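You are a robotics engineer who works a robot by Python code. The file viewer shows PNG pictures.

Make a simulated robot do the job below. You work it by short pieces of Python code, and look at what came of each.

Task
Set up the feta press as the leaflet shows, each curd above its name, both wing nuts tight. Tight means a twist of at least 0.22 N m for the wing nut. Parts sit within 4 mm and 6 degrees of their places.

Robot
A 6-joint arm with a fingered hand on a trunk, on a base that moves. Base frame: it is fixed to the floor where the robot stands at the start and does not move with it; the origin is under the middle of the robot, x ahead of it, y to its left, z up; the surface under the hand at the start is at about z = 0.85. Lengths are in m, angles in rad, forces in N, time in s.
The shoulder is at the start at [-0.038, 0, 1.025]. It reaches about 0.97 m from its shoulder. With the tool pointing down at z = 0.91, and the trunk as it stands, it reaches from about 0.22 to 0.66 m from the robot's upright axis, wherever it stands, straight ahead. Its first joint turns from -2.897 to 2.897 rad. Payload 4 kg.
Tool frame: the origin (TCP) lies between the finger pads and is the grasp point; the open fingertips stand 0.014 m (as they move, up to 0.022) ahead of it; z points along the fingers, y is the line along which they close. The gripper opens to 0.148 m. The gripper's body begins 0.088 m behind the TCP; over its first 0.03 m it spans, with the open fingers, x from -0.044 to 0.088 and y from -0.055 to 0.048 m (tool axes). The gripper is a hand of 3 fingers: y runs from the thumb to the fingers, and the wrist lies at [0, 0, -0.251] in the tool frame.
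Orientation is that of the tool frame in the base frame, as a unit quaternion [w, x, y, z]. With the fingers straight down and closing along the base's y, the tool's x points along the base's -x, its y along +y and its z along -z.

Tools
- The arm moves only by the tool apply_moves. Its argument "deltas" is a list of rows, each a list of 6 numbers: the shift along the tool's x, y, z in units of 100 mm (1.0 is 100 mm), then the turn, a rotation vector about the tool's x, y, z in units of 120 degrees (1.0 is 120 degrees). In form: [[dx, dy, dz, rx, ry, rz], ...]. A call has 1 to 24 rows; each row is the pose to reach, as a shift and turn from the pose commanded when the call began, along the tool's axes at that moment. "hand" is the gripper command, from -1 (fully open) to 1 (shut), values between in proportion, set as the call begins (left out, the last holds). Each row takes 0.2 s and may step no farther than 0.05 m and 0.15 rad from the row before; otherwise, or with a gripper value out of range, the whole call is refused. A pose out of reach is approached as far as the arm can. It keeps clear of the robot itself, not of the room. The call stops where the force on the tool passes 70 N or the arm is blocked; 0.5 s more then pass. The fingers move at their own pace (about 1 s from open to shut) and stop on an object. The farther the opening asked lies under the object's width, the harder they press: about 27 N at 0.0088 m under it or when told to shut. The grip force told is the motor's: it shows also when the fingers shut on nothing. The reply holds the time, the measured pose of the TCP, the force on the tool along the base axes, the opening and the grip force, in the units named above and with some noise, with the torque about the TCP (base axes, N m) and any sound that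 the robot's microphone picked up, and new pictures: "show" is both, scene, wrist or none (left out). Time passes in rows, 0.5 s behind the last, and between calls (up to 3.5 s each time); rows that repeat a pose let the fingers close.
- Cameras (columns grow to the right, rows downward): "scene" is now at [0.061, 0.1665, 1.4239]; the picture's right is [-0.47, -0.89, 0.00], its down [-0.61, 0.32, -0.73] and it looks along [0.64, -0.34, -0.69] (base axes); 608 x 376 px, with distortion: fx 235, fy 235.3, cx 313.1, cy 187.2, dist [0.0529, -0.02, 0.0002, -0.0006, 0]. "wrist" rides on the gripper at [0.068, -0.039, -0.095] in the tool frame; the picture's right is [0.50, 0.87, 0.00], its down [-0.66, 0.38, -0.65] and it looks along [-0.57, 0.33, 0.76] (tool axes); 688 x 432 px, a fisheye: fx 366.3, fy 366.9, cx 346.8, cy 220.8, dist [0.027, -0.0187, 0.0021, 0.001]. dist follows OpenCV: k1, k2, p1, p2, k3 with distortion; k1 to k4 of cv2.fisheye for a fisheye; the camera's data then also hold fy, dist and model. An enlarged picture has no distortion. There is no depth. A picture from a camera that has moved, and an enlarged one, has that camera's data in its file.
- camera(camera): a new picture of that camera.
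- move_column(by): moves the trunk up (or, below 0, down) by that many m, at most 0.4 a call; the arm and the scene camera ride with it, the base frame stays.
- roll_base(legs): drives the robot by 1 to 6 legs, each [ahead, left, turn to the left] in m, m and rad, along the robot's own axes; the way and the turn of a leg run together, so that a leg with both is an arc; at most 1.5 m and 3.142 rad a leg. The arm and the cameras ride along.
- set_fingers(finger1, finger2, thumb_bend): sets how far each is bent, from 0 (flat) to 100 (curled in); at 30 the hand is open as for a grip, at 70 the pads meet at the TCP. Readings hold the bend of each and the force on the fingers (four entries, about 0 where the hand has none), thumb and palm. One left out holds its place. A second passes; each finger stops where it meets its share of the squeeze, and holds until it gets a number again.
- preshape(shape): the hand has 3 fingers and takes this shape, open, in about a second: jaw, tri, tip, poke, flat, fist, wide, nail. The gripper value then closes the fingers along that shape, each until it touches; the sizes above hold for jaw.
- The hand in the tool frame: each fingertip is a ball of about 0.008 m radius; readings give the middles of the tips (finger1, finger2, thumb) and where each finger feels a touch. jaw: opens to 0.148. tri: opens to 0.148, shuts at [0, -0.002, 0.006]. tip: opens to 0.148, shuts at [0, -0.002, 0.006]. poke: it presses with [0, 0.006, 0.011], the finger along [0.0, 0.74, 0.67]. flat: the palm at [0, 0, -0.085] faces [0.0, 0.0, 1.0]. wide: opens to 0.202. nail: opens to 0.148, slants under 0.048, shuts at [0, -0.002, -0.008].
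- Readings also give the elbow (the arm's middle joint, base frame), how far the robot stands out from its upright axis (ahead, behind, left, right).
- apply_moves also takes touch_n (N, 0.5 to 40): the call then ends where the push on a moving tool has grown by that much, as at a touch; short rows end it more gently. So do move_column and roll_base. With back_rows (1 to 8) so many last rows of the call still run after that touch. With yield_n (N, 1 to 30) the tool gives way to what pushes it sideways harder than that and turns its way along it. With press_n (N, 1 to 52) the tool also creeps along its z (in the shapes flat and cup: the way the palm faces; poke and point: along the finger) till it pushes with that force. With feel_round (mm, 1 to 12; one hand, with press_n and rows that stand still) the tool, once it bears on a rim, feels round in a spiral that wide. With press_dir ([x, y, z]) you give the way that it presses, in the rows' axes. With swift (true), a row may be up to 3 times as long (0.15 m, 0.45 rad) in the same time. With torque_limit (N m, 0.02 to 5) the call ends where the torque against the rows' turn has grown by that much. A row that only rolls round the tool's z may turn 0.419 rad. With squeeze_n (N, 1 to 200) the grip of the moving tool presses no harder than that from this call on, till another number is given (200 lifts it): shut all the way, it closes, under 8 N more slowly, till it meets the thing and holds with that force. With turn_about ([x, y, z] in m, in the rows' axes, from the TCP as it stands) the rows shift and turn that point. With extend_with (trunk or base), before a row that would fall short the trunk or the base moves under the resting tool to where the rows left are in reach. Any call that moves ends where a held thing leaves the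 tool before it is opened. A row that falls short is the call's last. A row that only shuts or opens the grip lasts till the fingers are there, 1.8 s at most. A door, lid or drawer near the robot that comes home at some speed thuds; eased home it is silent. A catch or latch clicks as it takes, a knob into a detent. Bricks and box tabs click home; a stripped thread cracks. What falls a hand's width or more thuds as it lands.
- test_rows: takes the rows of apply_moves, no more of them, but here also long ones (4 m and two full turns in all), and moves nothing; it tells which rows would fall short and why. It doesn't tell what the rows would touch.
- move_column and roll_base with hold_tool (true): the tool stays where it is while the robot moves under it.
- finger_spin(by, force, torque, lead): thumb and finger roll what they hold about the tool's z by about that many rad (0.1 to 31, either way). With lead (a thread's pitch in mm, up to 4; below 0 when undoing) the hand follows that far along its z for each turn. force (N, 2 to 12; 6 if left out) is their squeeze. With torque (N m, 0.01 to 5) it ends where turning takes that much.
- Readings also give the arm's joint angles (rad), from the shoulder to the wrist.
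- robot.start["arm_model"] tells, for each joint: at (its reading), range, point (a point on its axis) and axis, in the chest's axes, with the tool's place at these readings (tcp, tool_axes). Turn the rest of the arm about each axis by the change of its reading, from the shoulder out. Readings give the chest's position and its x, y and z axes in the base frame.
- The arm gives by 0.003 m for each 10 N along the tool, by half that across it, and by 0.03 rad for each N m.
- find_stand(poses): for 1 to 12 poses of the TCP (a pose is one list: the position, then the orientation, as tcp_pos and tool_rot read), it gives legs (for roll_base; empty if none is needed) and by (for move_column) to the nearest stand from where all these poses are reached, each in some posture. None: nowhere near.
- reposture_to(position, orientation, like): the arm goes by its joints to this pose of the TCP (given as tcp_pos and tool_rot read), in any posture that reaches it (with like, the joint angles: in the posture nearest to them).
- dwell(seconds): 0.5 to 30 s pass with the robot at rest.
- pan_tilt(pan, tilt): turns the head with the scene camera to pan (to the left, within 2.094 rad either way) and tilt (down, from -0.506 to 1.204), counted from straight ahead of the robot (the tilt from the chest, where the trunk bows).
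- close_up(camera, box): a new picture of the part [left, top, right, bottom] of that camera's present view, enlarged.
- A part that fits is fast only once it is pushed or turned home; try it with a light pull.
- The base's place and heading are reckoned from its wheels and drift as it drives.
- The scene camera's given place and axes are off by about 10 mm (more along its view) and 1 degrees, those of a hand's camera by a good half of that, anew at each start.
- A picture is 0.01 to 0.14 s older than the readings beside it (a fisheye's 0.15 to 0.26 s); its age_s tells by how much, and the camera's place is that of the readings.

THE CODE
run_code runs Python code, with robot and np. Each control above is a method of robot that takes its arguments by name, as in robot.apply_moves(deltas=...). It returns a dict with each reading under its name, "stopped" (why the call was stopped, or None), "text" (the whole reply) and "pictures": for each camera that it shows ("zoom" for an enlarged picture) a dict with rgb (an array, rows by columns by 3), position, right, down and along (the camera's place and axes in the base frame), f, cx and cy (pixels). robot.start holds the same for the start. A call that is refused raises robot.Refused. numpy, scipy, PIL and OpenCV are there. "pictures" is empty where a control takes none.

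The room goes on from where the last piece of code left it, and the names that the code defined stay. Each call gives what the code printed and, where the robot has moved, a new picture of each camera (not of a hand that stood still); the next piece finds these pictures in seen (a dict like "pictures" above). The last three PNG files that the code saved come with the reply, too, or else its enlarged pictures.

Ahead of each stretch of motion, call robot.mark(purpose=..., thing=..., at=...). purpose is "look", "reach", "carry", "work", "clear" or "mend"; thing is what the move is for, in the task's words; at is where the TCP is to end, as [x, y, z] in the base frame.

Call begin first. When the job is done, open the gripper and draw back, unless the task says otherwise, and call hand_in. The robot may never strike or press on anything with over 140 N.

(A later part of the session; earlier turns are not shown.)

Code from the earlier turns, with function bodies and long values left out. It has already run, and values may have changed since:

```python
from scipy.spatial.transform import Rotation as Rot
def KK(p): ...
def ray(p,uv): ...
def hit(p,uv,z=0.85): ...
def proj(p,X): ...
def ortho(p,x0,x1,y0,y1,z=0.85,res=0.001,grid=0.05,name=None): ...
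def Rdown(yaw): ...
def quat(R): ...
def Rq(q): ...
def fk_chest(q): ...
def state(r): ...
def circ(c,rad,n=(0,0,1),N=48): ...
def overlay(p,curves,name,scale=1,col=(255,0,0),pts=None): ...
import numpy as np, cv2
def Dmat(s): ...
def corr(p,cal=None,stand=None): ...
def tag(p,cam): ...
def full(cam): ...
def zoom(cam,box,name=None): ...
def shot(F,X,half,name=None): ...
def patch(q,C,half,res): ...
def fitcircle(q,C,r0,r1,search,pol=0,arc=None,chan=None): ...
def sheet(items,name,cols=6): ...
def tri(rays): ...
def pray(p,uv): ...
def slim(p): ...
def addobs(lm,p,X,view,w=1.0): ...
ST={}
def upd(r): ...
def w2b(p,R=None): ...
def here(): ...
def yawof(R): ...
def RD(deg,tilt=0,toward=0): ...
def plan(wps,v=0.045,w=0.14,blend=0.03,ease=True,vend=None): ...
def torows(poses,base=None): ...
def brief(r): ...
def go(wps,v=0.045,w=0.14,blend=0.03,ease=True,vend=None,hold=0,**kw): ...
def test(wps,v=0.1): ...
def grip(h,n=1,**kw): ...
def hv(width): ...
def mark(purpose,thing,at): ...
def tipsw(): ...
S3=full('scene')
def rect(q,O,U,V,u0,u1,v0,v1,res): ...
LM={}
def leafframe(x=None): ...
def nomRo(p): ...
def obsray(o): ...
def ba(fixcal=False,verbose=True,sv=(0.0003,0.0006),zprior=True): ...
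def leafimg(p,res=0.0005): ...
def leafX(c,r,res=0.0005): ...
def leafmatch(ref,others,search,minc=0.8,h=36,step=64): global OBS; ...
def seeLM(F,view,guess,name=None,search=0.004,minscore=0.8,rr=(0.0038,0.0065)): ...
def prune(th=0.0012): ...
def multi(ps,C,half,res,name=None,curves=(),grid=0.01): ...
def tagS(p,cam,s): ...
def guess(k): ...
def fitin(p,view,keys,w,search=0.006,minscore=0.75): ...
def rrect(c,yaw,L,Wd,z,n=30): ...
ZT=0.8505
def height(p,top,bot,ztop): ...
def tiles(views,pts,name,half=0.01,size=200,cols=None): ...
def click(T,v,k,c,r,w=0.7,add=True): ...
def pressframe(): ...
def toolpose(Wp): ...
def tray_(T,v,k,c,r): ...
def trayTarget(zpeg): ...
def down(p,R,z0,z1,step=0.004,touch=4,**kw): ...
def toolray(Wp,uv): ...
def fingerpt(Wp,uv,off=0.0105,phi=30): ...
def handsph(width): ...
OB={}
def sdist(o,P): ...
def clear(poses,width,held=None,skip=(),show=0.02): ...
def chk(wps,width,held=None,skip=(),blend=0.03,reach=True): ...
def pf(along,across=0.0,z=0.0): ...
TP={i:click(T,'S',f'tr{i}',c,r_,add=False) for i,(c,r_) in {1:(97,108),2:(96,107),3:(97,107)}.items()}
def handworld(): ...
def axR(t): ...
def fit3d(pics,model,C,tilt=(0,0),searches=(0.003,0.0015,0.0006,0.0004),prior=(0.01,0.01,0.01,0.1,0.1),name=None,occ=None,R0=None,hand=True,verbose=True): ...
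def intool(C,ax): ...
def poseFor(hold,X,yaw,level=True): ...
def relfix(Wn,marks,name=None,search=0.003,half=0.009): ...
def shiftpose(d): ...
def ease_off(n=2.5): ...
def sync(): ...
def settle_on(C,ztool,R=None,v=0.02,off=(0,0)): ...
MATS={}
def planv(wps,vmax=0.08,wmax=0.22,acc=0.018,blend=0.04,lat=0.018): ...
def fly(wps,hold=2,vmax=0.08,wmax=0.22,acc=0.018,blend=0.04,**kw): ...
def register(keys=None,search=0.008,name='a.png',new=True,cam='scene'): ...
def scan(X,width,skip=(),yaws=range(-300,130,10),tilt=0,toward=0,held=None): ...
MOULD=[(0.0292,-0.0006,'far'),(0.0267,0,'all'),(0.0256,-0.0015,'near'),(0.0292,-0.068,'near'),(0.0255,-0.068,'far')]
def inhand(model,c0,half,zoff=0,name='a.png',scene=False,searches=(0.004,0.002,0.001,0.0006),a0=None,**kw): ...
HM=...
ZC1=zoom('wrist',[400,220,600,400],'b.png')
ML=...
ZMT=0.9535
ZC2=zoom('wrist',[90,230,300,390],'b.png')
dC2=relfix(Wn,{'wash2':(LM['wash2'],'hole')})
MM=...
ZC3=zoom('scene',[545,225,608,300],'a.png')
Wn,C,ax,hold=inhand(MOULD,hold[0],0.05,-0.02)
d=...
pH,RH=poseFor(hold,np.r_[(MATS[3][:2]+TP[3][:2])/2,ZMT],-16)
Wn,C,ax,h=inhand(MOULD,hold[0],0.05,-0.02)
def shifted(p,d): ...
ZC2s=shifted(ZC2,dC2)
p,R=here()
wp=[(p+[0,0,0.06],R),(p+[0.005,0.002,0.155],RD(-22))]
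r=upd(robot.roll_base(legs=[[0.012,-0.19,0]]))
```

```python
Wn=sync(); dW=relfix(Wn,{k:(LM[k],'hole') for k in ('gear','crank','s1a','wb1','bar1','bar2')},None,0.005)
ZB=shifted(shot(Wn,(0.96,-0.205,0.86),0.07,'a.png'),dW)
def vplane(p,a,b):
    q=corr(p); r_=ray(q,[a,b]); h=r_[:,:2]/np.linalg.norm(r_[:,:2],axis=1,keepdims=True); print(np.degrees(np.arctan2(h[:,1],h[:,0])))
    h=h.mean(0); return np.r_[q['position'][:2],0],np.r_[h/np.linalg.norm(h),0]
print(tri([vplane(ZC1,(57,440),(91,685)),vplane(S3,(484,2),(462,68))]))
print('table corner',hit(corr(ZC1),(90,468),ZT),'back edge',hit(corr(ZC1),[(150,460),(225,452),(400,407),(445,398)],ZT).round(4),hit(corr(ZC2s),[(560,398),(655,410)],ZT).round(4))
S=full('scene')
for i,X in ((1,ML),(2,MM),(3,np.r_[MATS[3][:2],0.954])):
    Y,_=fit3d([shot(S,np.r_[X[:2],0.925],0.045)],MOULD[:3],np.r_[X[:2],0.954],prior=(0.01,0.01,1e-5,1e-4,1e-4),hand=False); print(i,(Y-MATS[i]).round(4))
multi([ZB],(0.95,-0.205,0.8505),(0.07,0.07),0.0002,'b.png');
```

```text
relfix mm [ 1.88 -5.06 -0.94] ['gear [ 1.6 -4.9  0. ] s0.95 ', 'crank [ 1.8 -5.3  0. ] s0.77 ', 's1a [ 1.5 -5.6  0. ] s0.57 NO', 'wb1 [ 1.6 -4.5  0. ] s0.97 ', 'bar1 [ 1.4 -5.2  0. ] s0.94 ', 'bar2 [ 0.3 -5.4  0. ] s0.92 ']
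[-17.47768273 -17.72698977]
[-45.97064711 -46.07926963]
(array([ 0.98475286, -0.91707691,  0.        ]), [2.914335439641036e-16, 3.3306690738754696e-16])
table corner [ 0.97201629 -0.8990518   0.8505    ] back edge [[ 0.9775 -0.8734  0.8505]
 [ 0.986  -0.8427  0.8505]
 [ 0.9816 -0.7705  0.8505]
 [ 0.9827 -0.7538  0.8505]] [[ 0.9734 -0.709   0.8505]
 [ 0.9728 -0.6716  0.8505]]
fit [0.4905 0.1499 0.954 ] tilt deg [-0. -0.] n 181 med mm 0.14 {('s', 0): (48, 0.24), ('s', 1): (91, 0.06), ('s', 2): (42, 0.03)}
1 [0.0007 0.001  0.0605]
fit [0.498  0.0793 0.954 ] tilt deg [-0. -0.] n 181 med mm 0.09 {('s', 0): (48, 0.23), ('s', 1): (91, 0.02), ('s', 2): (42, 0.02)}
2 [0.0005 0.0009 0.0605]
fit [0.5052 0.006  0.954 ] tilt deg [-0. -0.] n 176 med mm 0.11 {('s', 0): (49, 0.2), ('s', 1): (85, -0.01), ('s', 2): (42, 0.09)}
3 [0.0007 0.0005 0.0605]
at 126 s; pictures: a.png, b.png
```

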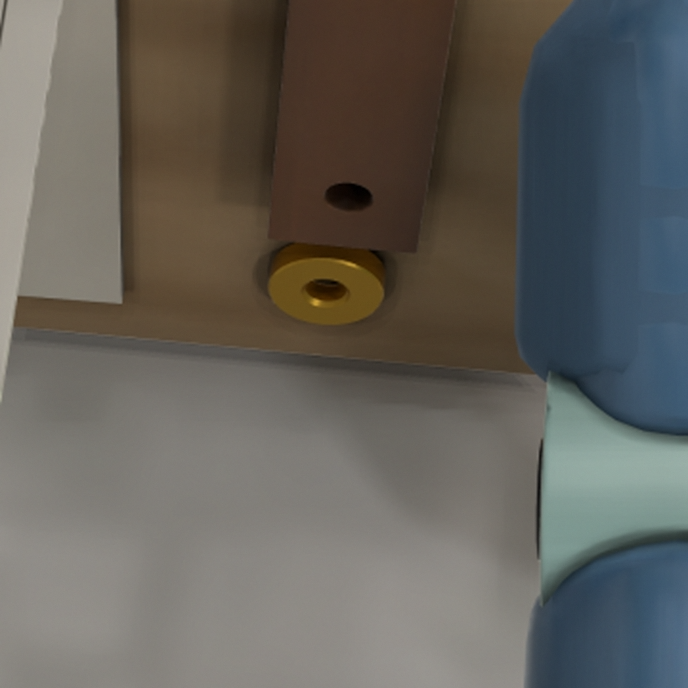

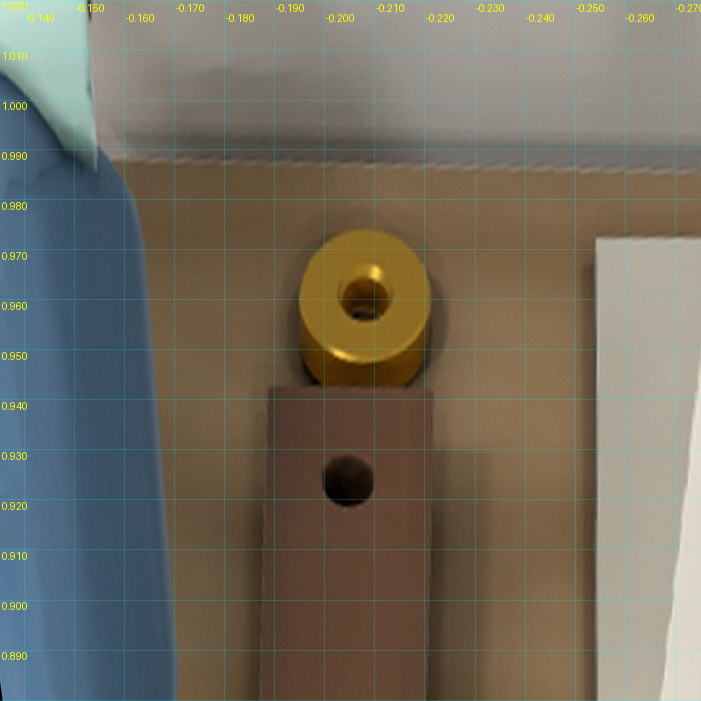

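```python
OB['backwall']=('wall',(-1,0.022,0),-1.001); OB['sidewall']=('wall',(0.02,1,0),-0.891)
MO={1:np.array([0.4905,0.1499,0.954]),2:np.array([0.498,0.0793,0.954]),3:np.array([0.5050,0.0058,0.954])}
CU={'cP':np.array([0.848,-0.824,0.901]),'cW':np.array([0.921,-0.81,0.901]),'cD':np.array([0.899,-0.735,0.901])}
for k,X in CU.items(): OB[k]=('cyl',X[0],X[1],0.023,0.85,0.902)
print('P'); scan(CU['cP']-[0,0,0.002],0.064,skip=('cP',),yaws=range(-180,20,10),tilt=4,toward=-22)
print('W'); scan(CU['cW']-[0,0,0.002],0.064,skip=('cP','cW'),yaws=range(-180,20,10),tilt=15,toward=-19)
print('D'); scan(CU['cD']-[0,0,0.002],0.064,skip=('cP','cW','cD'),yaws=range(-180,20,10),tilt=8,toward=-14)
for k,t,tw in (('cP',0,-22),('cP',4,-22),('cW',11,-19),('cW',13,-19),('cW',15,-19),('cD',4,-14),('cD',7,-14)):
    print(k,t,end=' '); R=RD(-70,t,tw); print(robot.test_rows(deltas=torows([(np.array([0.7,-0.7,1.0]),R),(CU[k]+[0,0,0.05],R),(CU[k]-[0,0,0.002],R)]))['text'].split('fingertips')[0].strip()[:200])
```

```text
P
-180:17cW -170:9cW -160:3cW -150:-1cW -140:-3cW -130:-2cW -120:2cW -110:8cW -100:15cW -90:22sidewall -80:23cD -70:24cW -60:17cW -50:9cW -40:3cW -30:-1cW -20:-3cW -10:-2cW 0:2cW 10:8cW
W
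-180:-5backwall -170:-3cD -160:-4cD -150:-2cD -140:4cD -130:7backwall -120:12backwall -110:18backwall -100:24backwall -90:21cD -80:13cD -70:6cD -60:0cD -50:-3cD -40:-4cD -30:-2cD -20:4cD -10:7backwall 0:12backwall 10:18backwall
D
-180:3leaf -170:2leaf -160:2leaf -150:5leaf -140:9leaf -130:1leaf -120:-6leaf -110:-13leaf -100:-19leaf -90:-8leaf -80:2leaf -70:6leaf -60:3leaf -50:2leaf -40:2leaf -30:5leaf -20:9leaf -10:10leaf 0:10leaf 10:10leaf
cP 0 every row is in reach
cP 4 every row is in reach
cW 11 every row is in reach
cW 13 every row is in reach
cW 15 every row is in reach
cD 4 every row is in reach
cD 7 every row is in reach
at 126 s; pictures: scene, wrist
```

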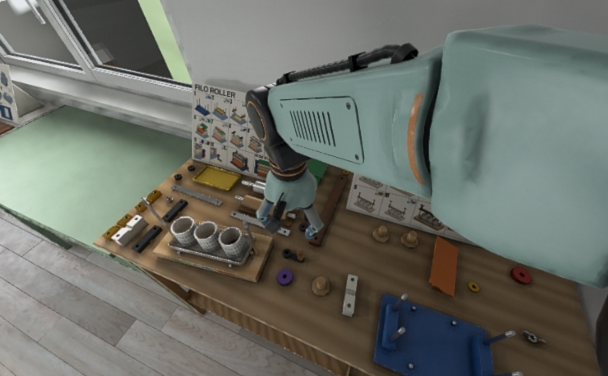

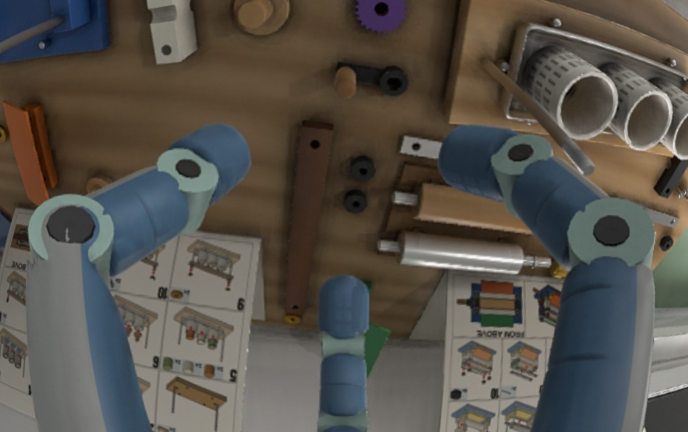

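```python
sync(); X=CU['cP']; Rk=RD(-76,2,-22)
wp=[((0.62,-0.5,1.07),RD(-50)),((0.72,-0.80,1.0),RD(-74,1,-22)),(X+[-0.015,0.002,0.075],Rk),(X+[0,0,0.028],Rk)]
chk(wp,[0.066],blend=0.04)
r=fly(wp,hand=hv(0.064)); print(r['joint angles'])
Wn=sync()
CURD=[(0.023,-0.0015,'far'),(0.0212,0,'near'),(0.023,-0.0435,'near')]
pz=shot(Wn,X-[0,0,0.018],0.05)
C,ax=fit3d([pz],CURD,X,name='a.png',prior=(0.01,0.01,0.01,0.005,0.005),searches=(0.005,0.002,0.001,0.0006)); print(intool(C,ax))
```

```text
clear mm (of 101): {}
every row is in reach
rows 19 k 1 t129.5 p[ 0.8493 -0.822   0.929 ] yaw-75.9 tilt2.1 F[0.5, -0.6, -0.1] M[0.02, 0.0, 0.01] w0.0636 ff0.0 [0.1, 0.1, 0.0, 0.0, 0.1, 0.0] stop=None mean force: [-0.18, -0.36, 0.0] joints allow a turn about the tool's z of: [3.665, -2.269]
[0.396, 1.005, 0.0, 0.754, 0.054, 1.223, -0.651]
fit [ 0.8445 -0.8227  0.9033] tilt deg [-0.1  0.1] n 123 med mm 0.05 {('w', 0): (56, 0.02), ('w', 1): (33, 0.01), ('w', 2): (34, -0.03)}
(array([ 0.00120334, -0.00445576,  0.02638891]), array([-0.01898437,  0.02668775, -0.99946354]))
at 130 s; pictures: scene, wrist, a.png
```

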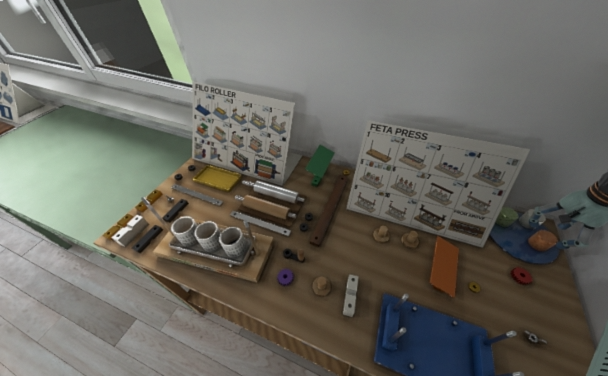

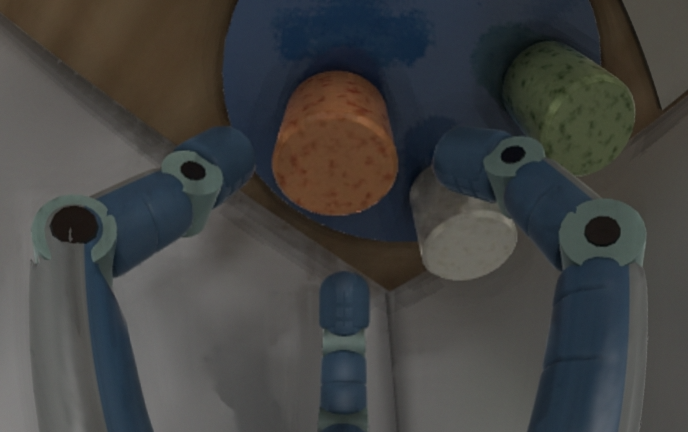

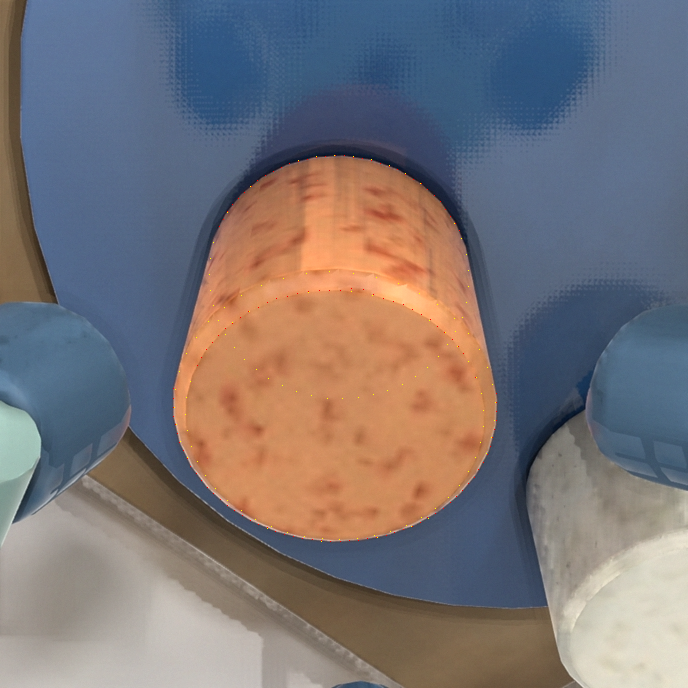

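```python
S=full('scene'); ps=shot(S,X-[0,0,0.018],0.035)
for k in (1.0,1.02,1.04):
    M=[(m[0]*k,m[1]*k,m[2]) for m in CURD]
    fit3d([pz],M,C,prior=(0.01,0.01,0.01,0.002,0.002),searches=(0.002,0.001,0.0006))
    fit3d([ps],M,X,prior=(0.01,0.01,1e-5,1e-4,1e-4),searches=(0.004,0.002,0.001,0.0006),name='a.png')
for k in ('cW','cD'):
    Y,_=fit3d([shot(Wn,CU[k]-[0,0,0.018],0.05)],[(m[0]*1.02,m[1]*1.02,m[2]) for m in CURD],CU[k],name=k+'.png',prior=(0.01,0.01,0.01,0.002,0.002),searches=(0.005,0.002,0.001,0.0006))
O,U,V=leafframe(); q=corr(S); n=np.cross(U,V)
for uv in ((529,149),(483,247),(367,121),(347,210)):
    d_=ray(q,uv)[0]; print((q['position']+d_*((O-q['position'])@n)/(d_@n)).round(4))
```

```text
fit [ 0.8445 -0.8227  0.9033] tilt deg [-0.  0.] n 123 med mm 0.06 {('w', 0): (56, 0.02), ('w', 1): (33, 0.03), ('w', 2): (34, -0.06)}
fit [ 0.8458 -0.8242  0.901 ] tilt deg [-0. -0.] n 130 med mm 0.19 {('s', 0): (44, 0.46), ('s', 1): (43, 0.04), ('s', 2): (43, 0.03)}
fit [ 0.8455 -0.8238  0.9011] tilt deg [-0.  0.] n 123 med mm 0.06 {('w', 0): (56, 0.03), ('w', 1): (33, 0.02), ('w', 2): (34, -0.06)}
fit [ 0.8462 -0.8244  0.901 ] tilt deg [ 0. -0.] n 123 med mm 0.16 {('s', 0): (42, -0.1), ('s', 1): (42, -0.06), ('s', 2): (39, -0.6)}
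fit [ 0.8465 -0.825   0.899 ] tilt deg [-0.  0.] n 123 med mm 0.06 {('w', 0): (56, 0.03), ('w', 1): (33, 0.03), ('w', 2): (34, -0.06)}
fit [ 0.8463 -0.8238  0.901 ] tilt deg [ 0. -0.] n 104 med mm 0.16 {('s', 0): (36, -0.1), ('s', 1): (28, -0.16), ('s', 2): (40, -0.16)}
fit [ 0.9221 -0.8121  0.901 ] tilt deg [-0. -0.] n 66 med mm 0.08 {('w', 0): (36, -0.04), ('w', 1): (15, 0.1), ('w', 2): (15, -0.02)}
fit [ 0.9029 -0.737   0.9007] tilt deg [-0.1  0. ] n 114 med mm 0.07 {('w', 0): (41, 0.05), ('w', 1): (36, 0.06), ('w', 2): (37, -0.03)}
[ 0.9272 -0.6696  1.116 ]
[ 0.7789 -0.674   0.8575]
[ 0.925  -0.2523  1.1133]
[ 0.7747 -0.2575  0.8514]
at 130 s; pictures: a.png, cW.png, cD.png
```

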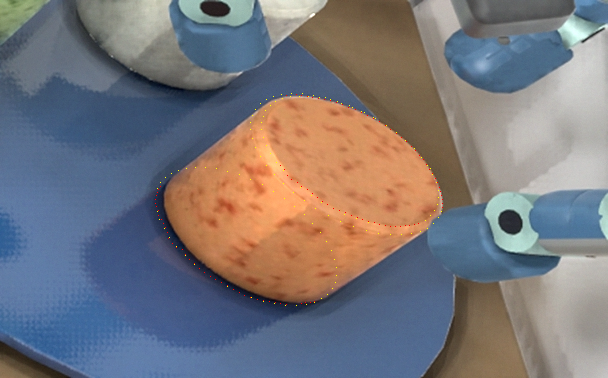

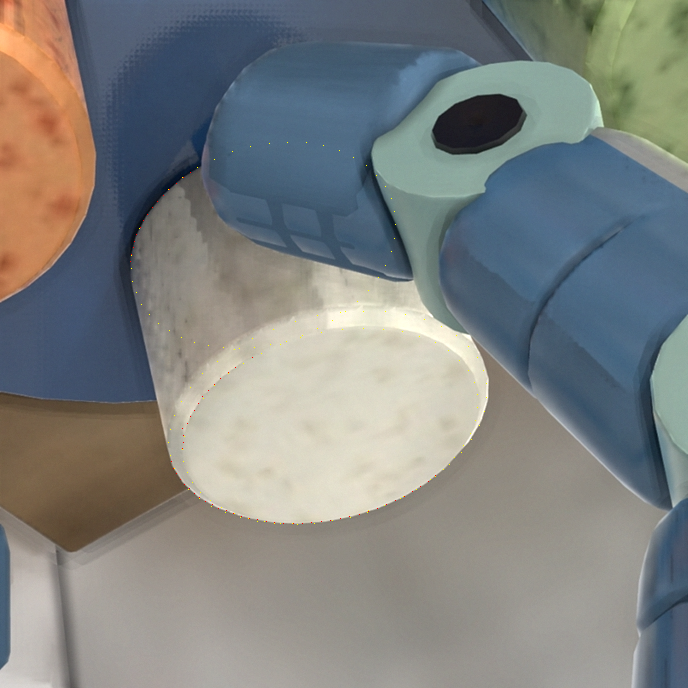

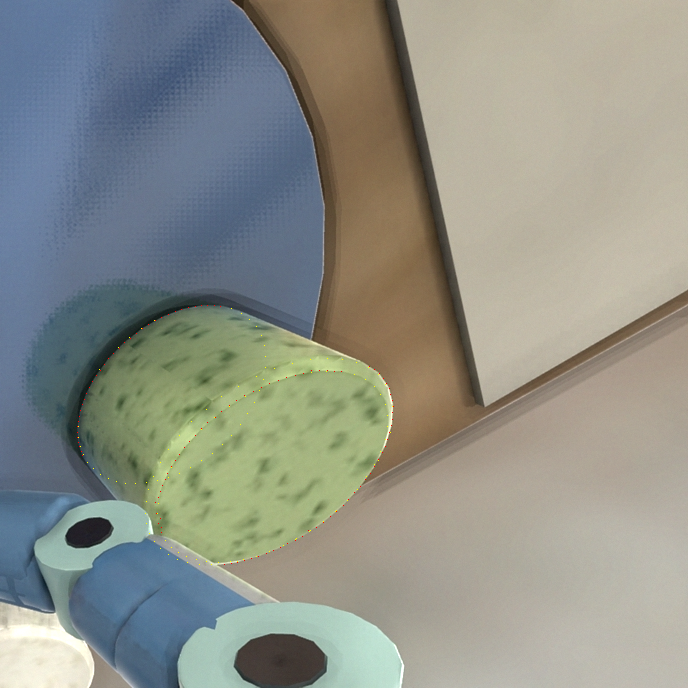

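```python
CURD=[(m[0]*1.014,m[1]*1.014,m[2]) for m in CURD]; CU['cW']=np.array([0.922,-0.812,0.901]); CU['cD']=np.array([0.903,-0.737,0.901])
for k,X_ in CU.items(): OB[k]=('cyl',X_[0],X_[1],0.0235,0.85,0.902)
C,ax=fit3d([pz],CURD,C,prior=(0.01,0.01,0.01,0.002,0.002),searches=(0.002,0.001,0.0006))
r=settle_on(C,-0.002,Rk,v=0.025)
r=grip(1.0,squeeze_n=6); print(ST['tips'].tolist())
Wn,C,ax,hold=inhand(CURD,[0,0,-0.002],0.045,-0.015)
```

```text
fit [ 0.8452 -0.8235  0.9018] tilt deg [-0.  0.] n 123 med mm 0.06 {('w', 0): (56, 0.03), ('w', 1): (33, 0.02), ('w', 2): (34, -0.06)}
t130.4 p[ 0.8465 -0.8246  0.8989] yaw-75.9 tilt2.1 F[0.3, -0.3, -0.7] M[0.02, -0.01, 0.02] w0.0636 ff0.2 [0.2, 0.0, 0.0, 0.0, 0.0, 0.0] stop=None joints allow a turn about the tool's z of: [3.665, -2.269]
t131.7 p[ 0.8463 -0.8243  0.8988] yaw-75.9 tilt2.1 F[-0.1, -0.6, -0.2] M[0.02, 0.03, -0.04] w0.0435 ff5.8 [4.6, 3.8, 0.0, 0.1, 4.7, 0.0] stop=None mean force: [-0.05, 0.12, 0.06] touch: [[0.0196, 0.0123, 0.0059], [-0.0184, 0.0109, 0.0056], [0.0012, -0.024, 0.0064]] joints allow a turn about the tool's z of: [3.665, -2.269]
[[0.0251, 0.015, 0.006], [-0.0232, 0.0141, 0.0061], [0.0002, -0.0304, 0.0061]]
fit [ 0.8444 -0.8235  0.9013] tilt deg [0.  0.2] n 103 med mm 0.05 {('w', 0): (43, 0.0), ('w', 1): (26, -0.01), ('w', 2): (34, -0.0)}
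hold [ 0.0003 -0.0001 -0.0011] [-0.019  0.028 -0.999]
at 132 s; pictures: scene, wrist, a.png
```

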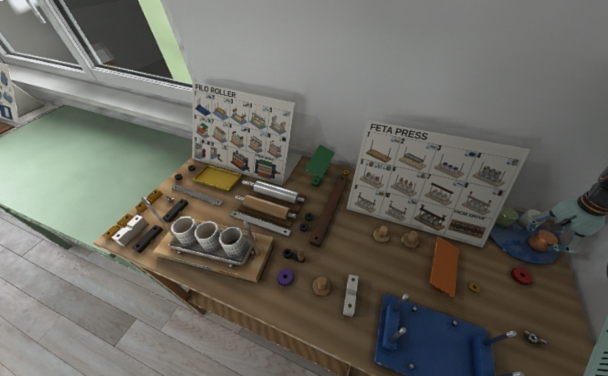

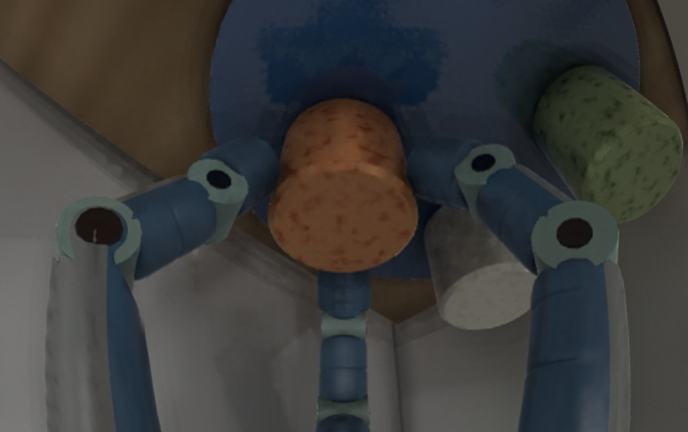

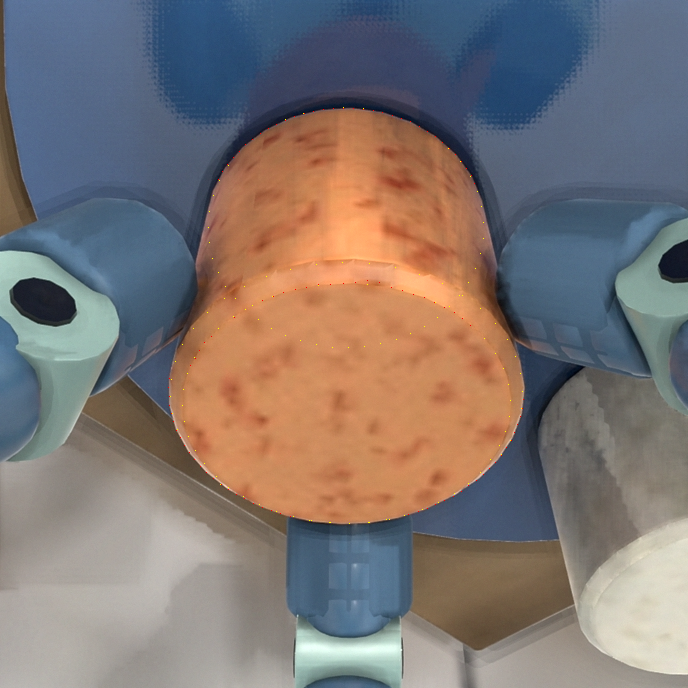

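```python
del OB['cP']; HC=[[0,0,0.01,0.024],[0,0,0.024,0.024]]+[[0.016*np.cos(t),0.016*np.sin(t),0.037,0.009] for t in np.arange(0,6.28,0.78)]
p,R=here(); pH,RH=poseFor(hold,np.r_[MO[3][:2],1.011],-54.3)
wp=[(p+[-0.004,0,0.075],R),((0.72,-0.80,1.03),RD(-72)),((0.60,-0.5,1.09),RD(-65)),((0.53,-0.16,1.135),RH),(np.r_[pH[:2]+[0,0.012],1.135],RH),(pH+[0,0.002,0.05],RH),(pH,RH)]
chk(wp,0.045,held=HC,blend=0.04)
mark('carry','paprika curd',np.r_[MO[3][:2],0.972])
r=fly(wp,vmax=0.075)
Wn,C,ax,hold=inhand(CURD,hold[0],0.045,-0.015,a0=hold[1])
def mouldseen(Wn,X,name='b.png',occ=None,others=()):
    Y,_=fit3d([shot(Wn,X-[0,0,0.02],0.06)],MOULD[:4],X,prior=(0.01,0.01,0.01,0.002,0.002),searches=(0.004,0.002,0.001,0.0006),name=name,occ=occ); return Y
occ=np.array([np.r_[C-ax*z,0.0245] for z in (0.008,0.022,0.036)])
Y=mouldseen(Wn,MO[3],occ=occ); print('mould seen - map',(Y-MO[3]).round(4))
d=relfix(Wn,{'pFR':(LM['pFR'],'peg'),'s1b':(LM['s1b'],'hole'),'s1a':(LM['s1a'],'hole'),'gear':(LM['gear'],'hole'),'s2a':(LM['s2a'],'hole'),'bar1':(LM['bar1'],'hole')},None,search=0.005)
print((C-d-ax*0.046-MO[3]).round(4))
```

```text
clear mm (of 146): {'mR': (7.9, 145)}
every row is in reach
rows 23 k 1.2 t136.5 p[0.5076 0.0054 1.0108] yaw-54.1 tilt2.1 F[-1.1, 0.2, -0.7] M[-0.01, -0.03, 0.04] w0.041 ff6.5 [6.1, 5.3, 0.0, 0.0, 5.2, 0.1] stop=None mean force: [0.16, 0.19, -1.26] touch: [[0.0206, 0.0125, 0.0061], [-0.0191, 0.0117, 0.0059], [0.0009, -0.023, 0.0065]] joints allow a turn about the tool's z of: [2.443, -3.491]
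fit [0.5073 0.0077 1.012 ] tilt deg [0.3 0.5] n 106 med mm 0.05 {('w', 0): (41, 0.01), ('w', 1): (30, 0.01), ('w', 2): (35, 0.01)}
hold [-0.0004  0.0017 -0.0015] [-0.012  0.038 -0.999]
fit [0.503  0.0064 0.9556] tilt deg [ 0. -0.] n 121 med mm 0.1 {('w', 0): (17, 0.02), ('w', 1): (40, 0.04), ('w', 2): (33, -0.05), ('w', 3): (31, -0.0)}
mould seen - map [-0.002   0.0006  0.0016]
relfix mm [-2.22 -0.06  0.04] ['pFR [-2.4 -0.   0. ] s0.91 ', 's1b [-2.3  0.8  0. ] s0.20 NO', 's1a [-3.4  5.1  0. ] s0.15 NO', 'gear [-2.1 -0.   0. ] s0.95 ', 's2a [-1.9 -0.2  0. ] s0.77 ', 'bar1 [-2.3  0.8  0. ] s0.61 NO']
[0.0043 0.0015 0.0119]
at 137 s; pictures: scene, wrist, a.png, b.png
```

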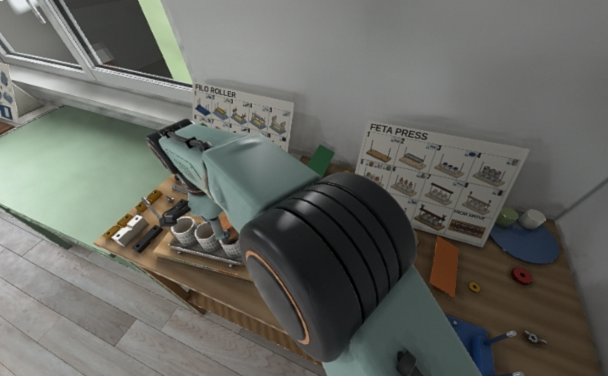

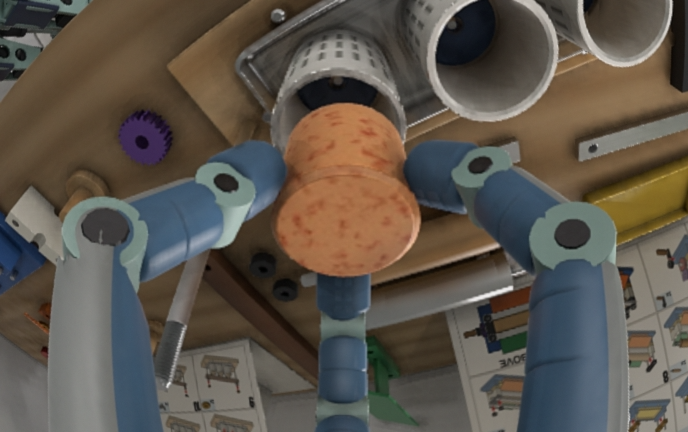

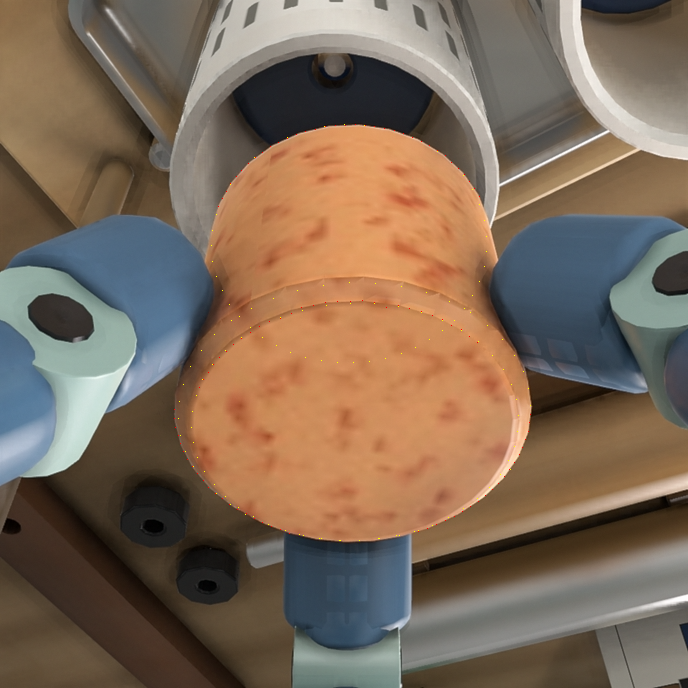

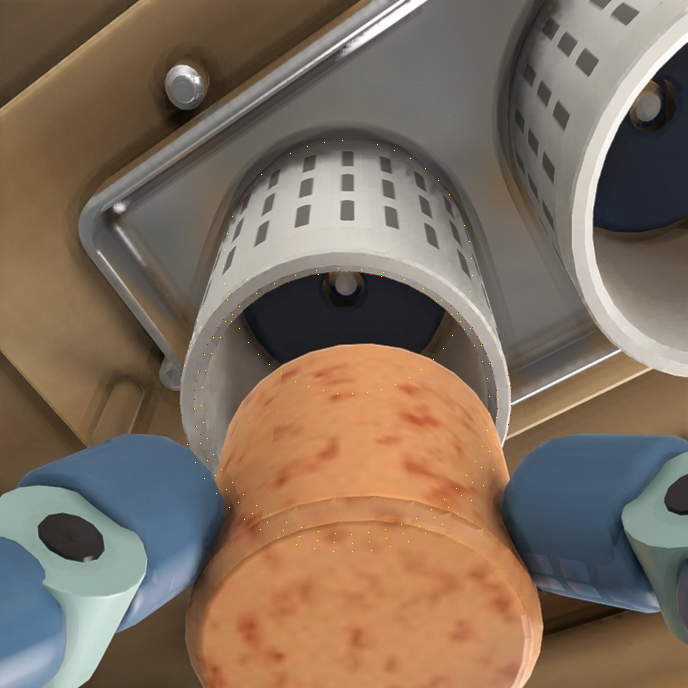

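```python
shiftpose(np.array([-0.0021,0.0002,0.0004]))
pH,RH=poseFor(hold,np.r_[MO[3][:2],0.9725],-54.3); print(pH)
r=down(pH,RH,pH[2]+0.035,pH[2],0.005,2.5)
if not r['stopped'] or here()[0][2]<0.975:
    mark('clear','paprika curd',pH+[0,0,0.1])
    r=grip(hv(0.062))
Wn=sync(); shot(Wn,MO[3]-[0,0,0.01],0.055,'a.png');
```

```text
[0.50344912 0.00518958 0.9709659 ]
t138.5 p[0.5044 0.0053 0.9715] yaw-54.4 tilt2.4 F[-0.9, 0.1, -0.6] M[-0.03, -0.03, -0.03] w0.0409 ff6.2 [6.2, 5.3, 0.0, 0.0, 4.8, 0.0] stop=None touch: [[0.0206, 0.013, 0.006], [-0.019, 0.0128, 0.0061], [0.0014, -0.0229, 0.0069]] joints allow a turn about the tool's z of: [2.443, -3.491]
t139.5 p[0.5044 0.0054 0.9717] yaw-54.3 tilt2.5 F[1.3, -0.4, -0.2] M[0.0, 0.0, -0.03] w0.0619 ff0.2 [0.0, 0.1, 0.1, 0.0, 0.0, 0.1] stop=None mean force: [-0.01, -0.05, -0.63] joints allow a turn about the tool's z of: [2.443, -3.491]
at 140 s; pictures: scene, wrist, a.png
```

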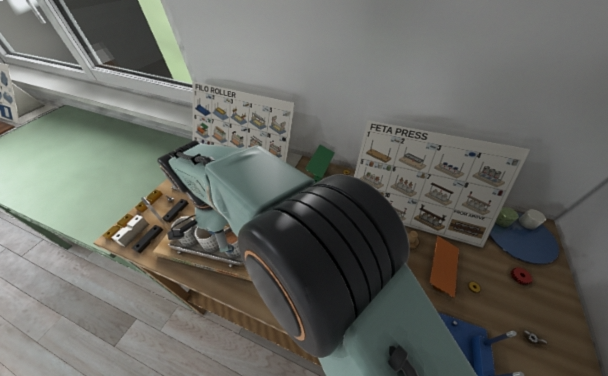

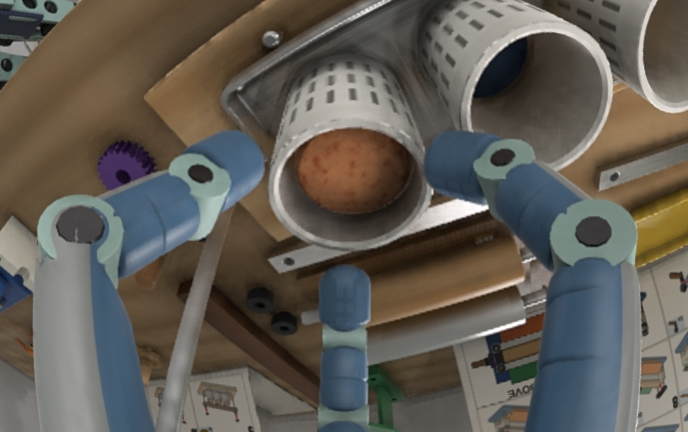

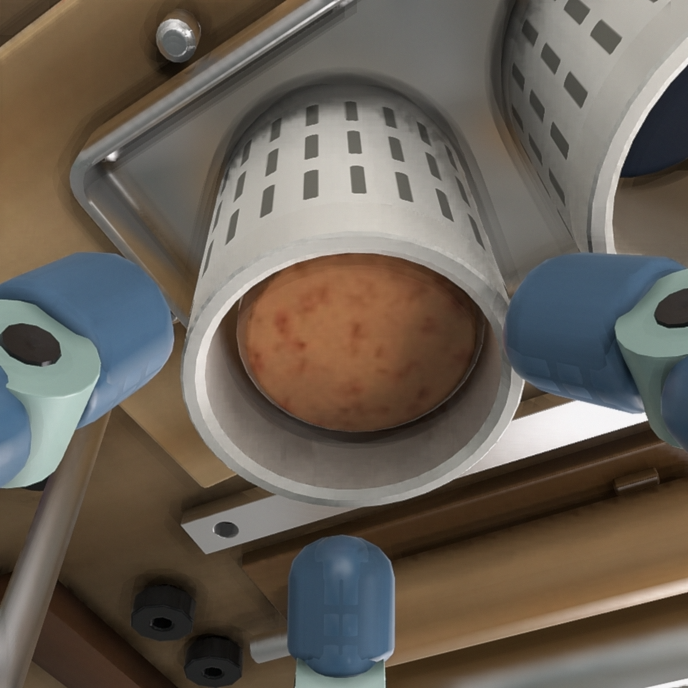

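```python
X=CU['cW']; Rk=RD(-96,12,-19); p,R=here()
wp=[(p+[0,0,0.06],R),(p+[0.01,-0.005,0.135],RD(-56,2,0)),((0.60,-0.4,1.09),RD(-70,2,-19)),((0.73,-0.80,1.01),RD(-92,7,-19)),(X+[-0.03,0.003,0.07],Rk),(X+[-0.002,0.001,0.032],Rk)]
chk(wp+[(X-[0,0,0.004],Rk)],[0.064],blend=0.04)
mark('reach','plain curd',X-[0,0,0.003])
r=fly(wp,hand=hv(0.066)); print(r['joint angles'])
Wn=sync(); pz=shot(Wn,X-[0,0,0.018],0.05)
C,ax=fit3d([pz],CURD,X,name='a.png',prior=(0.01,0.01,0.01,0.005,0.005),searches=(0.005,0.002,0.001,0.0006)); print(intool(C,ax))
```

```text
clear mm (of 150): {'cW': (6.9, 149), 'mM': (13.3, 0), 'mR': (16.1, 0)}
every row is in reach
rows 24 k 1.1 t144.6 p[ 0.9209 -0.8121  0.9357] yaw-95.7 tilt11.9 F[0.3, -0.7, 0.8] M[-0.01, -0.01, -0.01] w0.0654 ff0.0 [0.0, 0.0, 0.1, 0.0, 0.0, 0.0] stop=None mean force: [0.16, 0.08, 0.11] joints allow a turn about the tool's z of: [3.142, -2.618]
[0.347, 1.145, 0.0, 0.459, 0.047, 1.203, -0.244]
fit [ 0.9208 -0.8108  0.9027] tilt deg [-0.   0.1] n 119 med mm 0.06 {('w', 0): (55, 0.03), ('w', 1): (29, 0.01), ('w', 2): (35, -0.02)}
(array([ 0.00196214, -0.00687168,  0.033437  ]), array([-0.04705112,  0.20024784, -0.97861483]))
at 145 s; pictures: scene, wrist, a.png
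```

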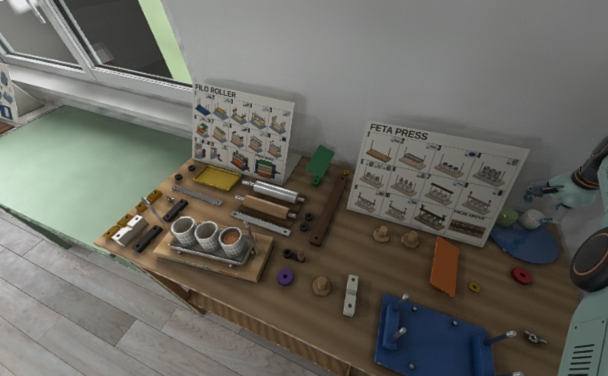

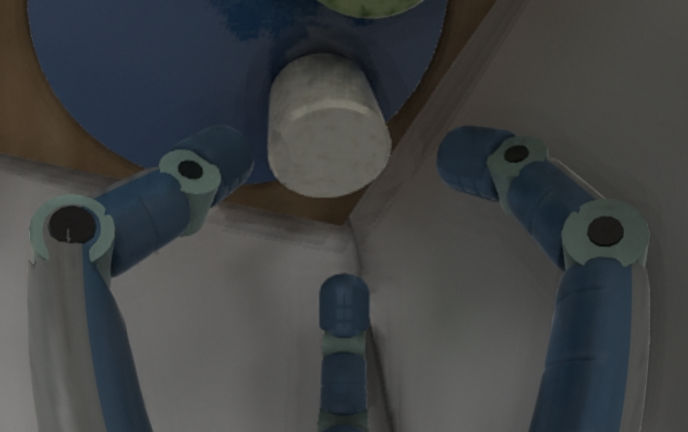

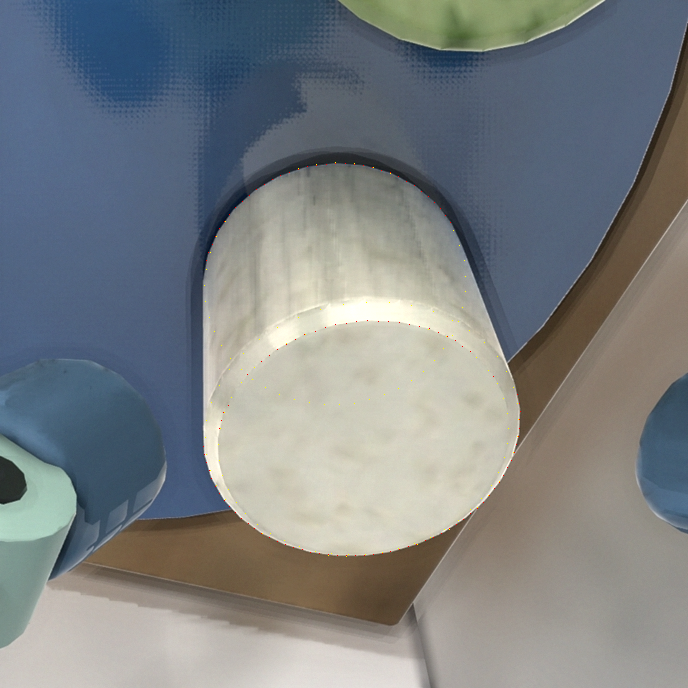

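```python
r=settle_on(C-[0,0,0.0105],0.006,Rk,v=0.025)
r=grip(1.0,squeeze_n=6); print(ST['tips'].tolist())
p,R=here(); Wn,C,ax,hold=inhand(CURD,R.T@(C-p),0.045,-0.015)
```

```text
t145.9 p[ 0.9201 -0.8111  0.897 ] yaw-95.7 tilt12.0 F[0.2, 0.5, 0.3] M[-0.02, 0.01, 0.01] w0.0654 ff0.0 [0.1, 0.0, 0.1, 0.1, 0.0, 0.0] stop=None joints allow a turn about the tool's z of: [3.142, -2.618]
t147.6 p[ 0.9201 -0.8112  0.8969] yaw-95.7 tilt11.9 F[-0.7, -0.9, -0.4] M[0.03, 0.02, 0.01] w0.0427 ff6.4 [5.5, 4.7, 0.0, 0.1, 5.6, 0.0] stop=None mean force: [-0.23, -0.01, -0.09] touch: [[0.02, 0.0116, 0.0043], [-0.0209, 0.0139, 0.005], [-0.0001, -0.0231, 0.0072]] joints allow a turn about the tool's z of: [3.142, -2.618]
[[0.0248, 0.0151, 0.0055], [-0.026, 0.0142, 0.0056], [-0.0002, -0.0283, 0.006]]
fit [ 0.9223 -0.8119  0.9016] tilt deg [-0.9 -0. ] n 104 med mm 0.07 {('w', 0): (39, 0.02), ('w', 1): (29, 0.0), ('w', 2): (36, 0.02)}
hold [-0.0016  0.0038 -0.0046] [-0.05   0.187 -0.981]
at 148 s; pictures: scene, wrist, a.png
```

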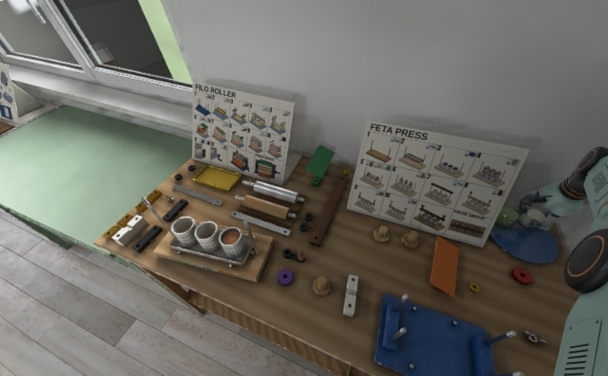

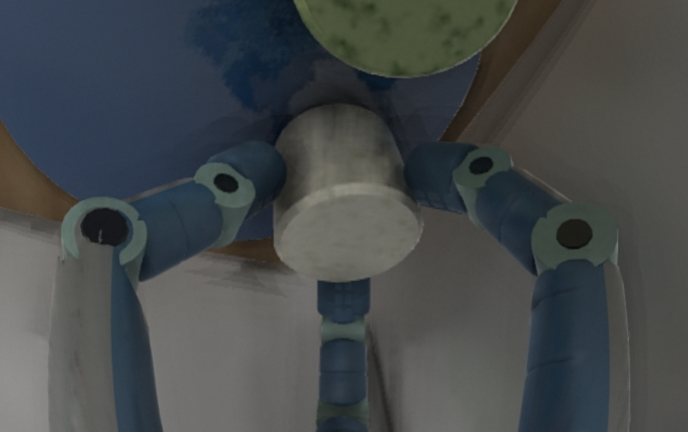

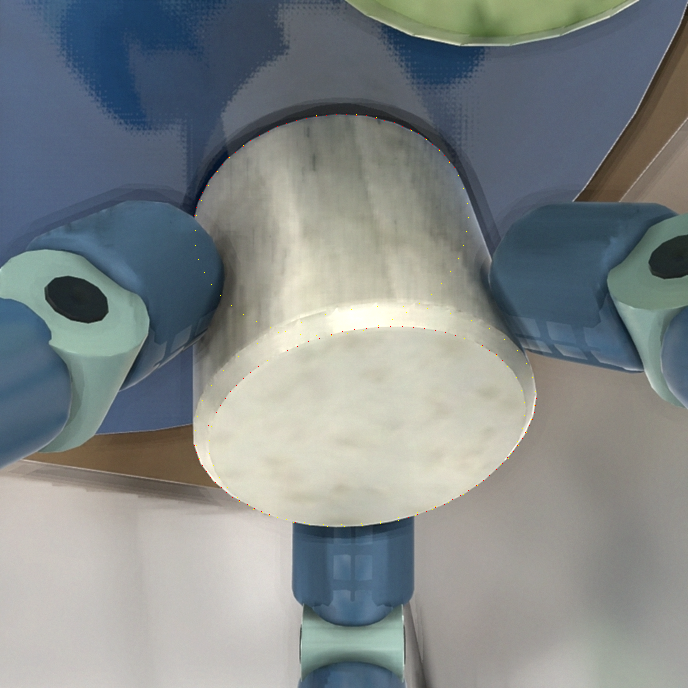

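```python
del OB['cW']
def upR(hold,yaw):
    """orientation with the part upright, its lean turned along with yaw"""
    return poseFor(hold,np.zeros(3),yaw)[1]
def heldsph(hold,S):
    c,a=hold; k=np.cross([0,0,-1.],a); s=np.linalg.norm(k); Q=Rot.from_rotvec(k/max(s,1e-9)*np.arcsin(s)).as_matrix(); S=np.array(S,float)
    return np.c_[c+S[:,:3]@Q.T,S[:,3]]
p,R=here(); pH,RH=poseFor(hold,np.r_[MO[2][:2],1.012],-13)
wp=[(p+[-0.012,0,0.07],upR(hold,-96)),((0.73,-0.80,1.03),upR(hold,-92)),((0.60,-0.5,1.09),upR(hold,-65)),((0.53,-0.16,1.14),upR(hold,-25)),(np.r_[pH[:2]+[0,-0.01],1.125],RH),(pH+[0,0.0,0.05],RH),(pH,RH)]
chk(wp,0.045,held=heldsph(hold,HC),blend=0.04)
mark('carry','plain curd',np.r_[MO[2][:2],0.975])
r=fly(wp,vmax=0.075); print(r['joint angles'])
Wn,C,ax,hold=inhand(CURD,hold[0],0.045,-0.015,a0=hold[1],searches=(0.005,0.003,0.002,0.001,0.0006))
occ=np.array([np.r_[C-ax*z,0.0245] for z in (0.008,0.022,0.036)])
Y=mouldseen(Wn,MO[2],occ=occ); print('mould seen - map',(Y-MO[2]).round(4))
d=relfix(Wn,{'pFR':(LM['pFR'],'peg'),'pFL':(LM['pFL'],'peg'),'s1b':(LM['s1b'],'hole'),'s1a':(LM['s1a'],'hole'),'s2a':(LM['s2a'],'hole'),'bb':(LM['bb'],'hole')},None,search=0.005)
print((C-d-ax*0.046-MO[2]).round(4))
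```

```text
clear mm (of 159): {'mM': (10.0, 158)}
every row is in reach
rows 24 k 1.2 t152.5 p[0.4977 0.0768 1.0045] yaw-12.9 tilt11.0 F[0.3, -0.5, -0.5] M[0.05, 0.01, 0.01] w0.0428 ff6.1 [5.6, 5.0, 0.0, 0.0, 4.2, 0.0] stop=None mean force: [-0.02, -0.04, -0.61] touch: [[0.0198, 0.0128, 0.0061], [-0.0217, 0.0128, 0.0041], [-0.0008, -0.0228, 0.0074]] joints allow a turn about the tool's z of: [3.142, -2.793]
[-1.157, 0.84, 0.0, 1.012, -0.159, 1.047, -0.129]
fit [0.4998 0.0805 1.0096] tilt deg [-0.9 -1.3] n 109 med mm 0.07 {('w', 0): (40, 0.03), ('w', 1): (33, -0.04), ('w', 2): (36, 0.01)}
hold [-0.0021  0.0042 -0.0044] [-0.041  0.16  -0.986]
fit [0.4972 0.0797 0.956 ] tilt deg [0. 0.] n 110 med mm 0.16 {('w', 0): (10, 0.02), ('w', 1): (33, -0.31), ('w', 2): (34, -0.05), ('w', 3): (33, 0.08)}
mould seen - map [-0.0008  0.0004  0.002 ]
relfix mm [-0.07  1.6   0.02] ['pFL [-0.1  1.6  0. ] s0.69 ', 's1b [ 1.9 -0.8  0. ] s0.02 NO', 's1a [0.1 2.1 0. ] s0.74 NO', 's2a [ 3.9 -0.1  0. ] s0.53 NO', 'bb [-4.8  2.5  0. ] s0.11 NO']
[0.0026 0.0006 0.0096]
at 153 s; pictures: scene, wrist, a.png, b.png
```

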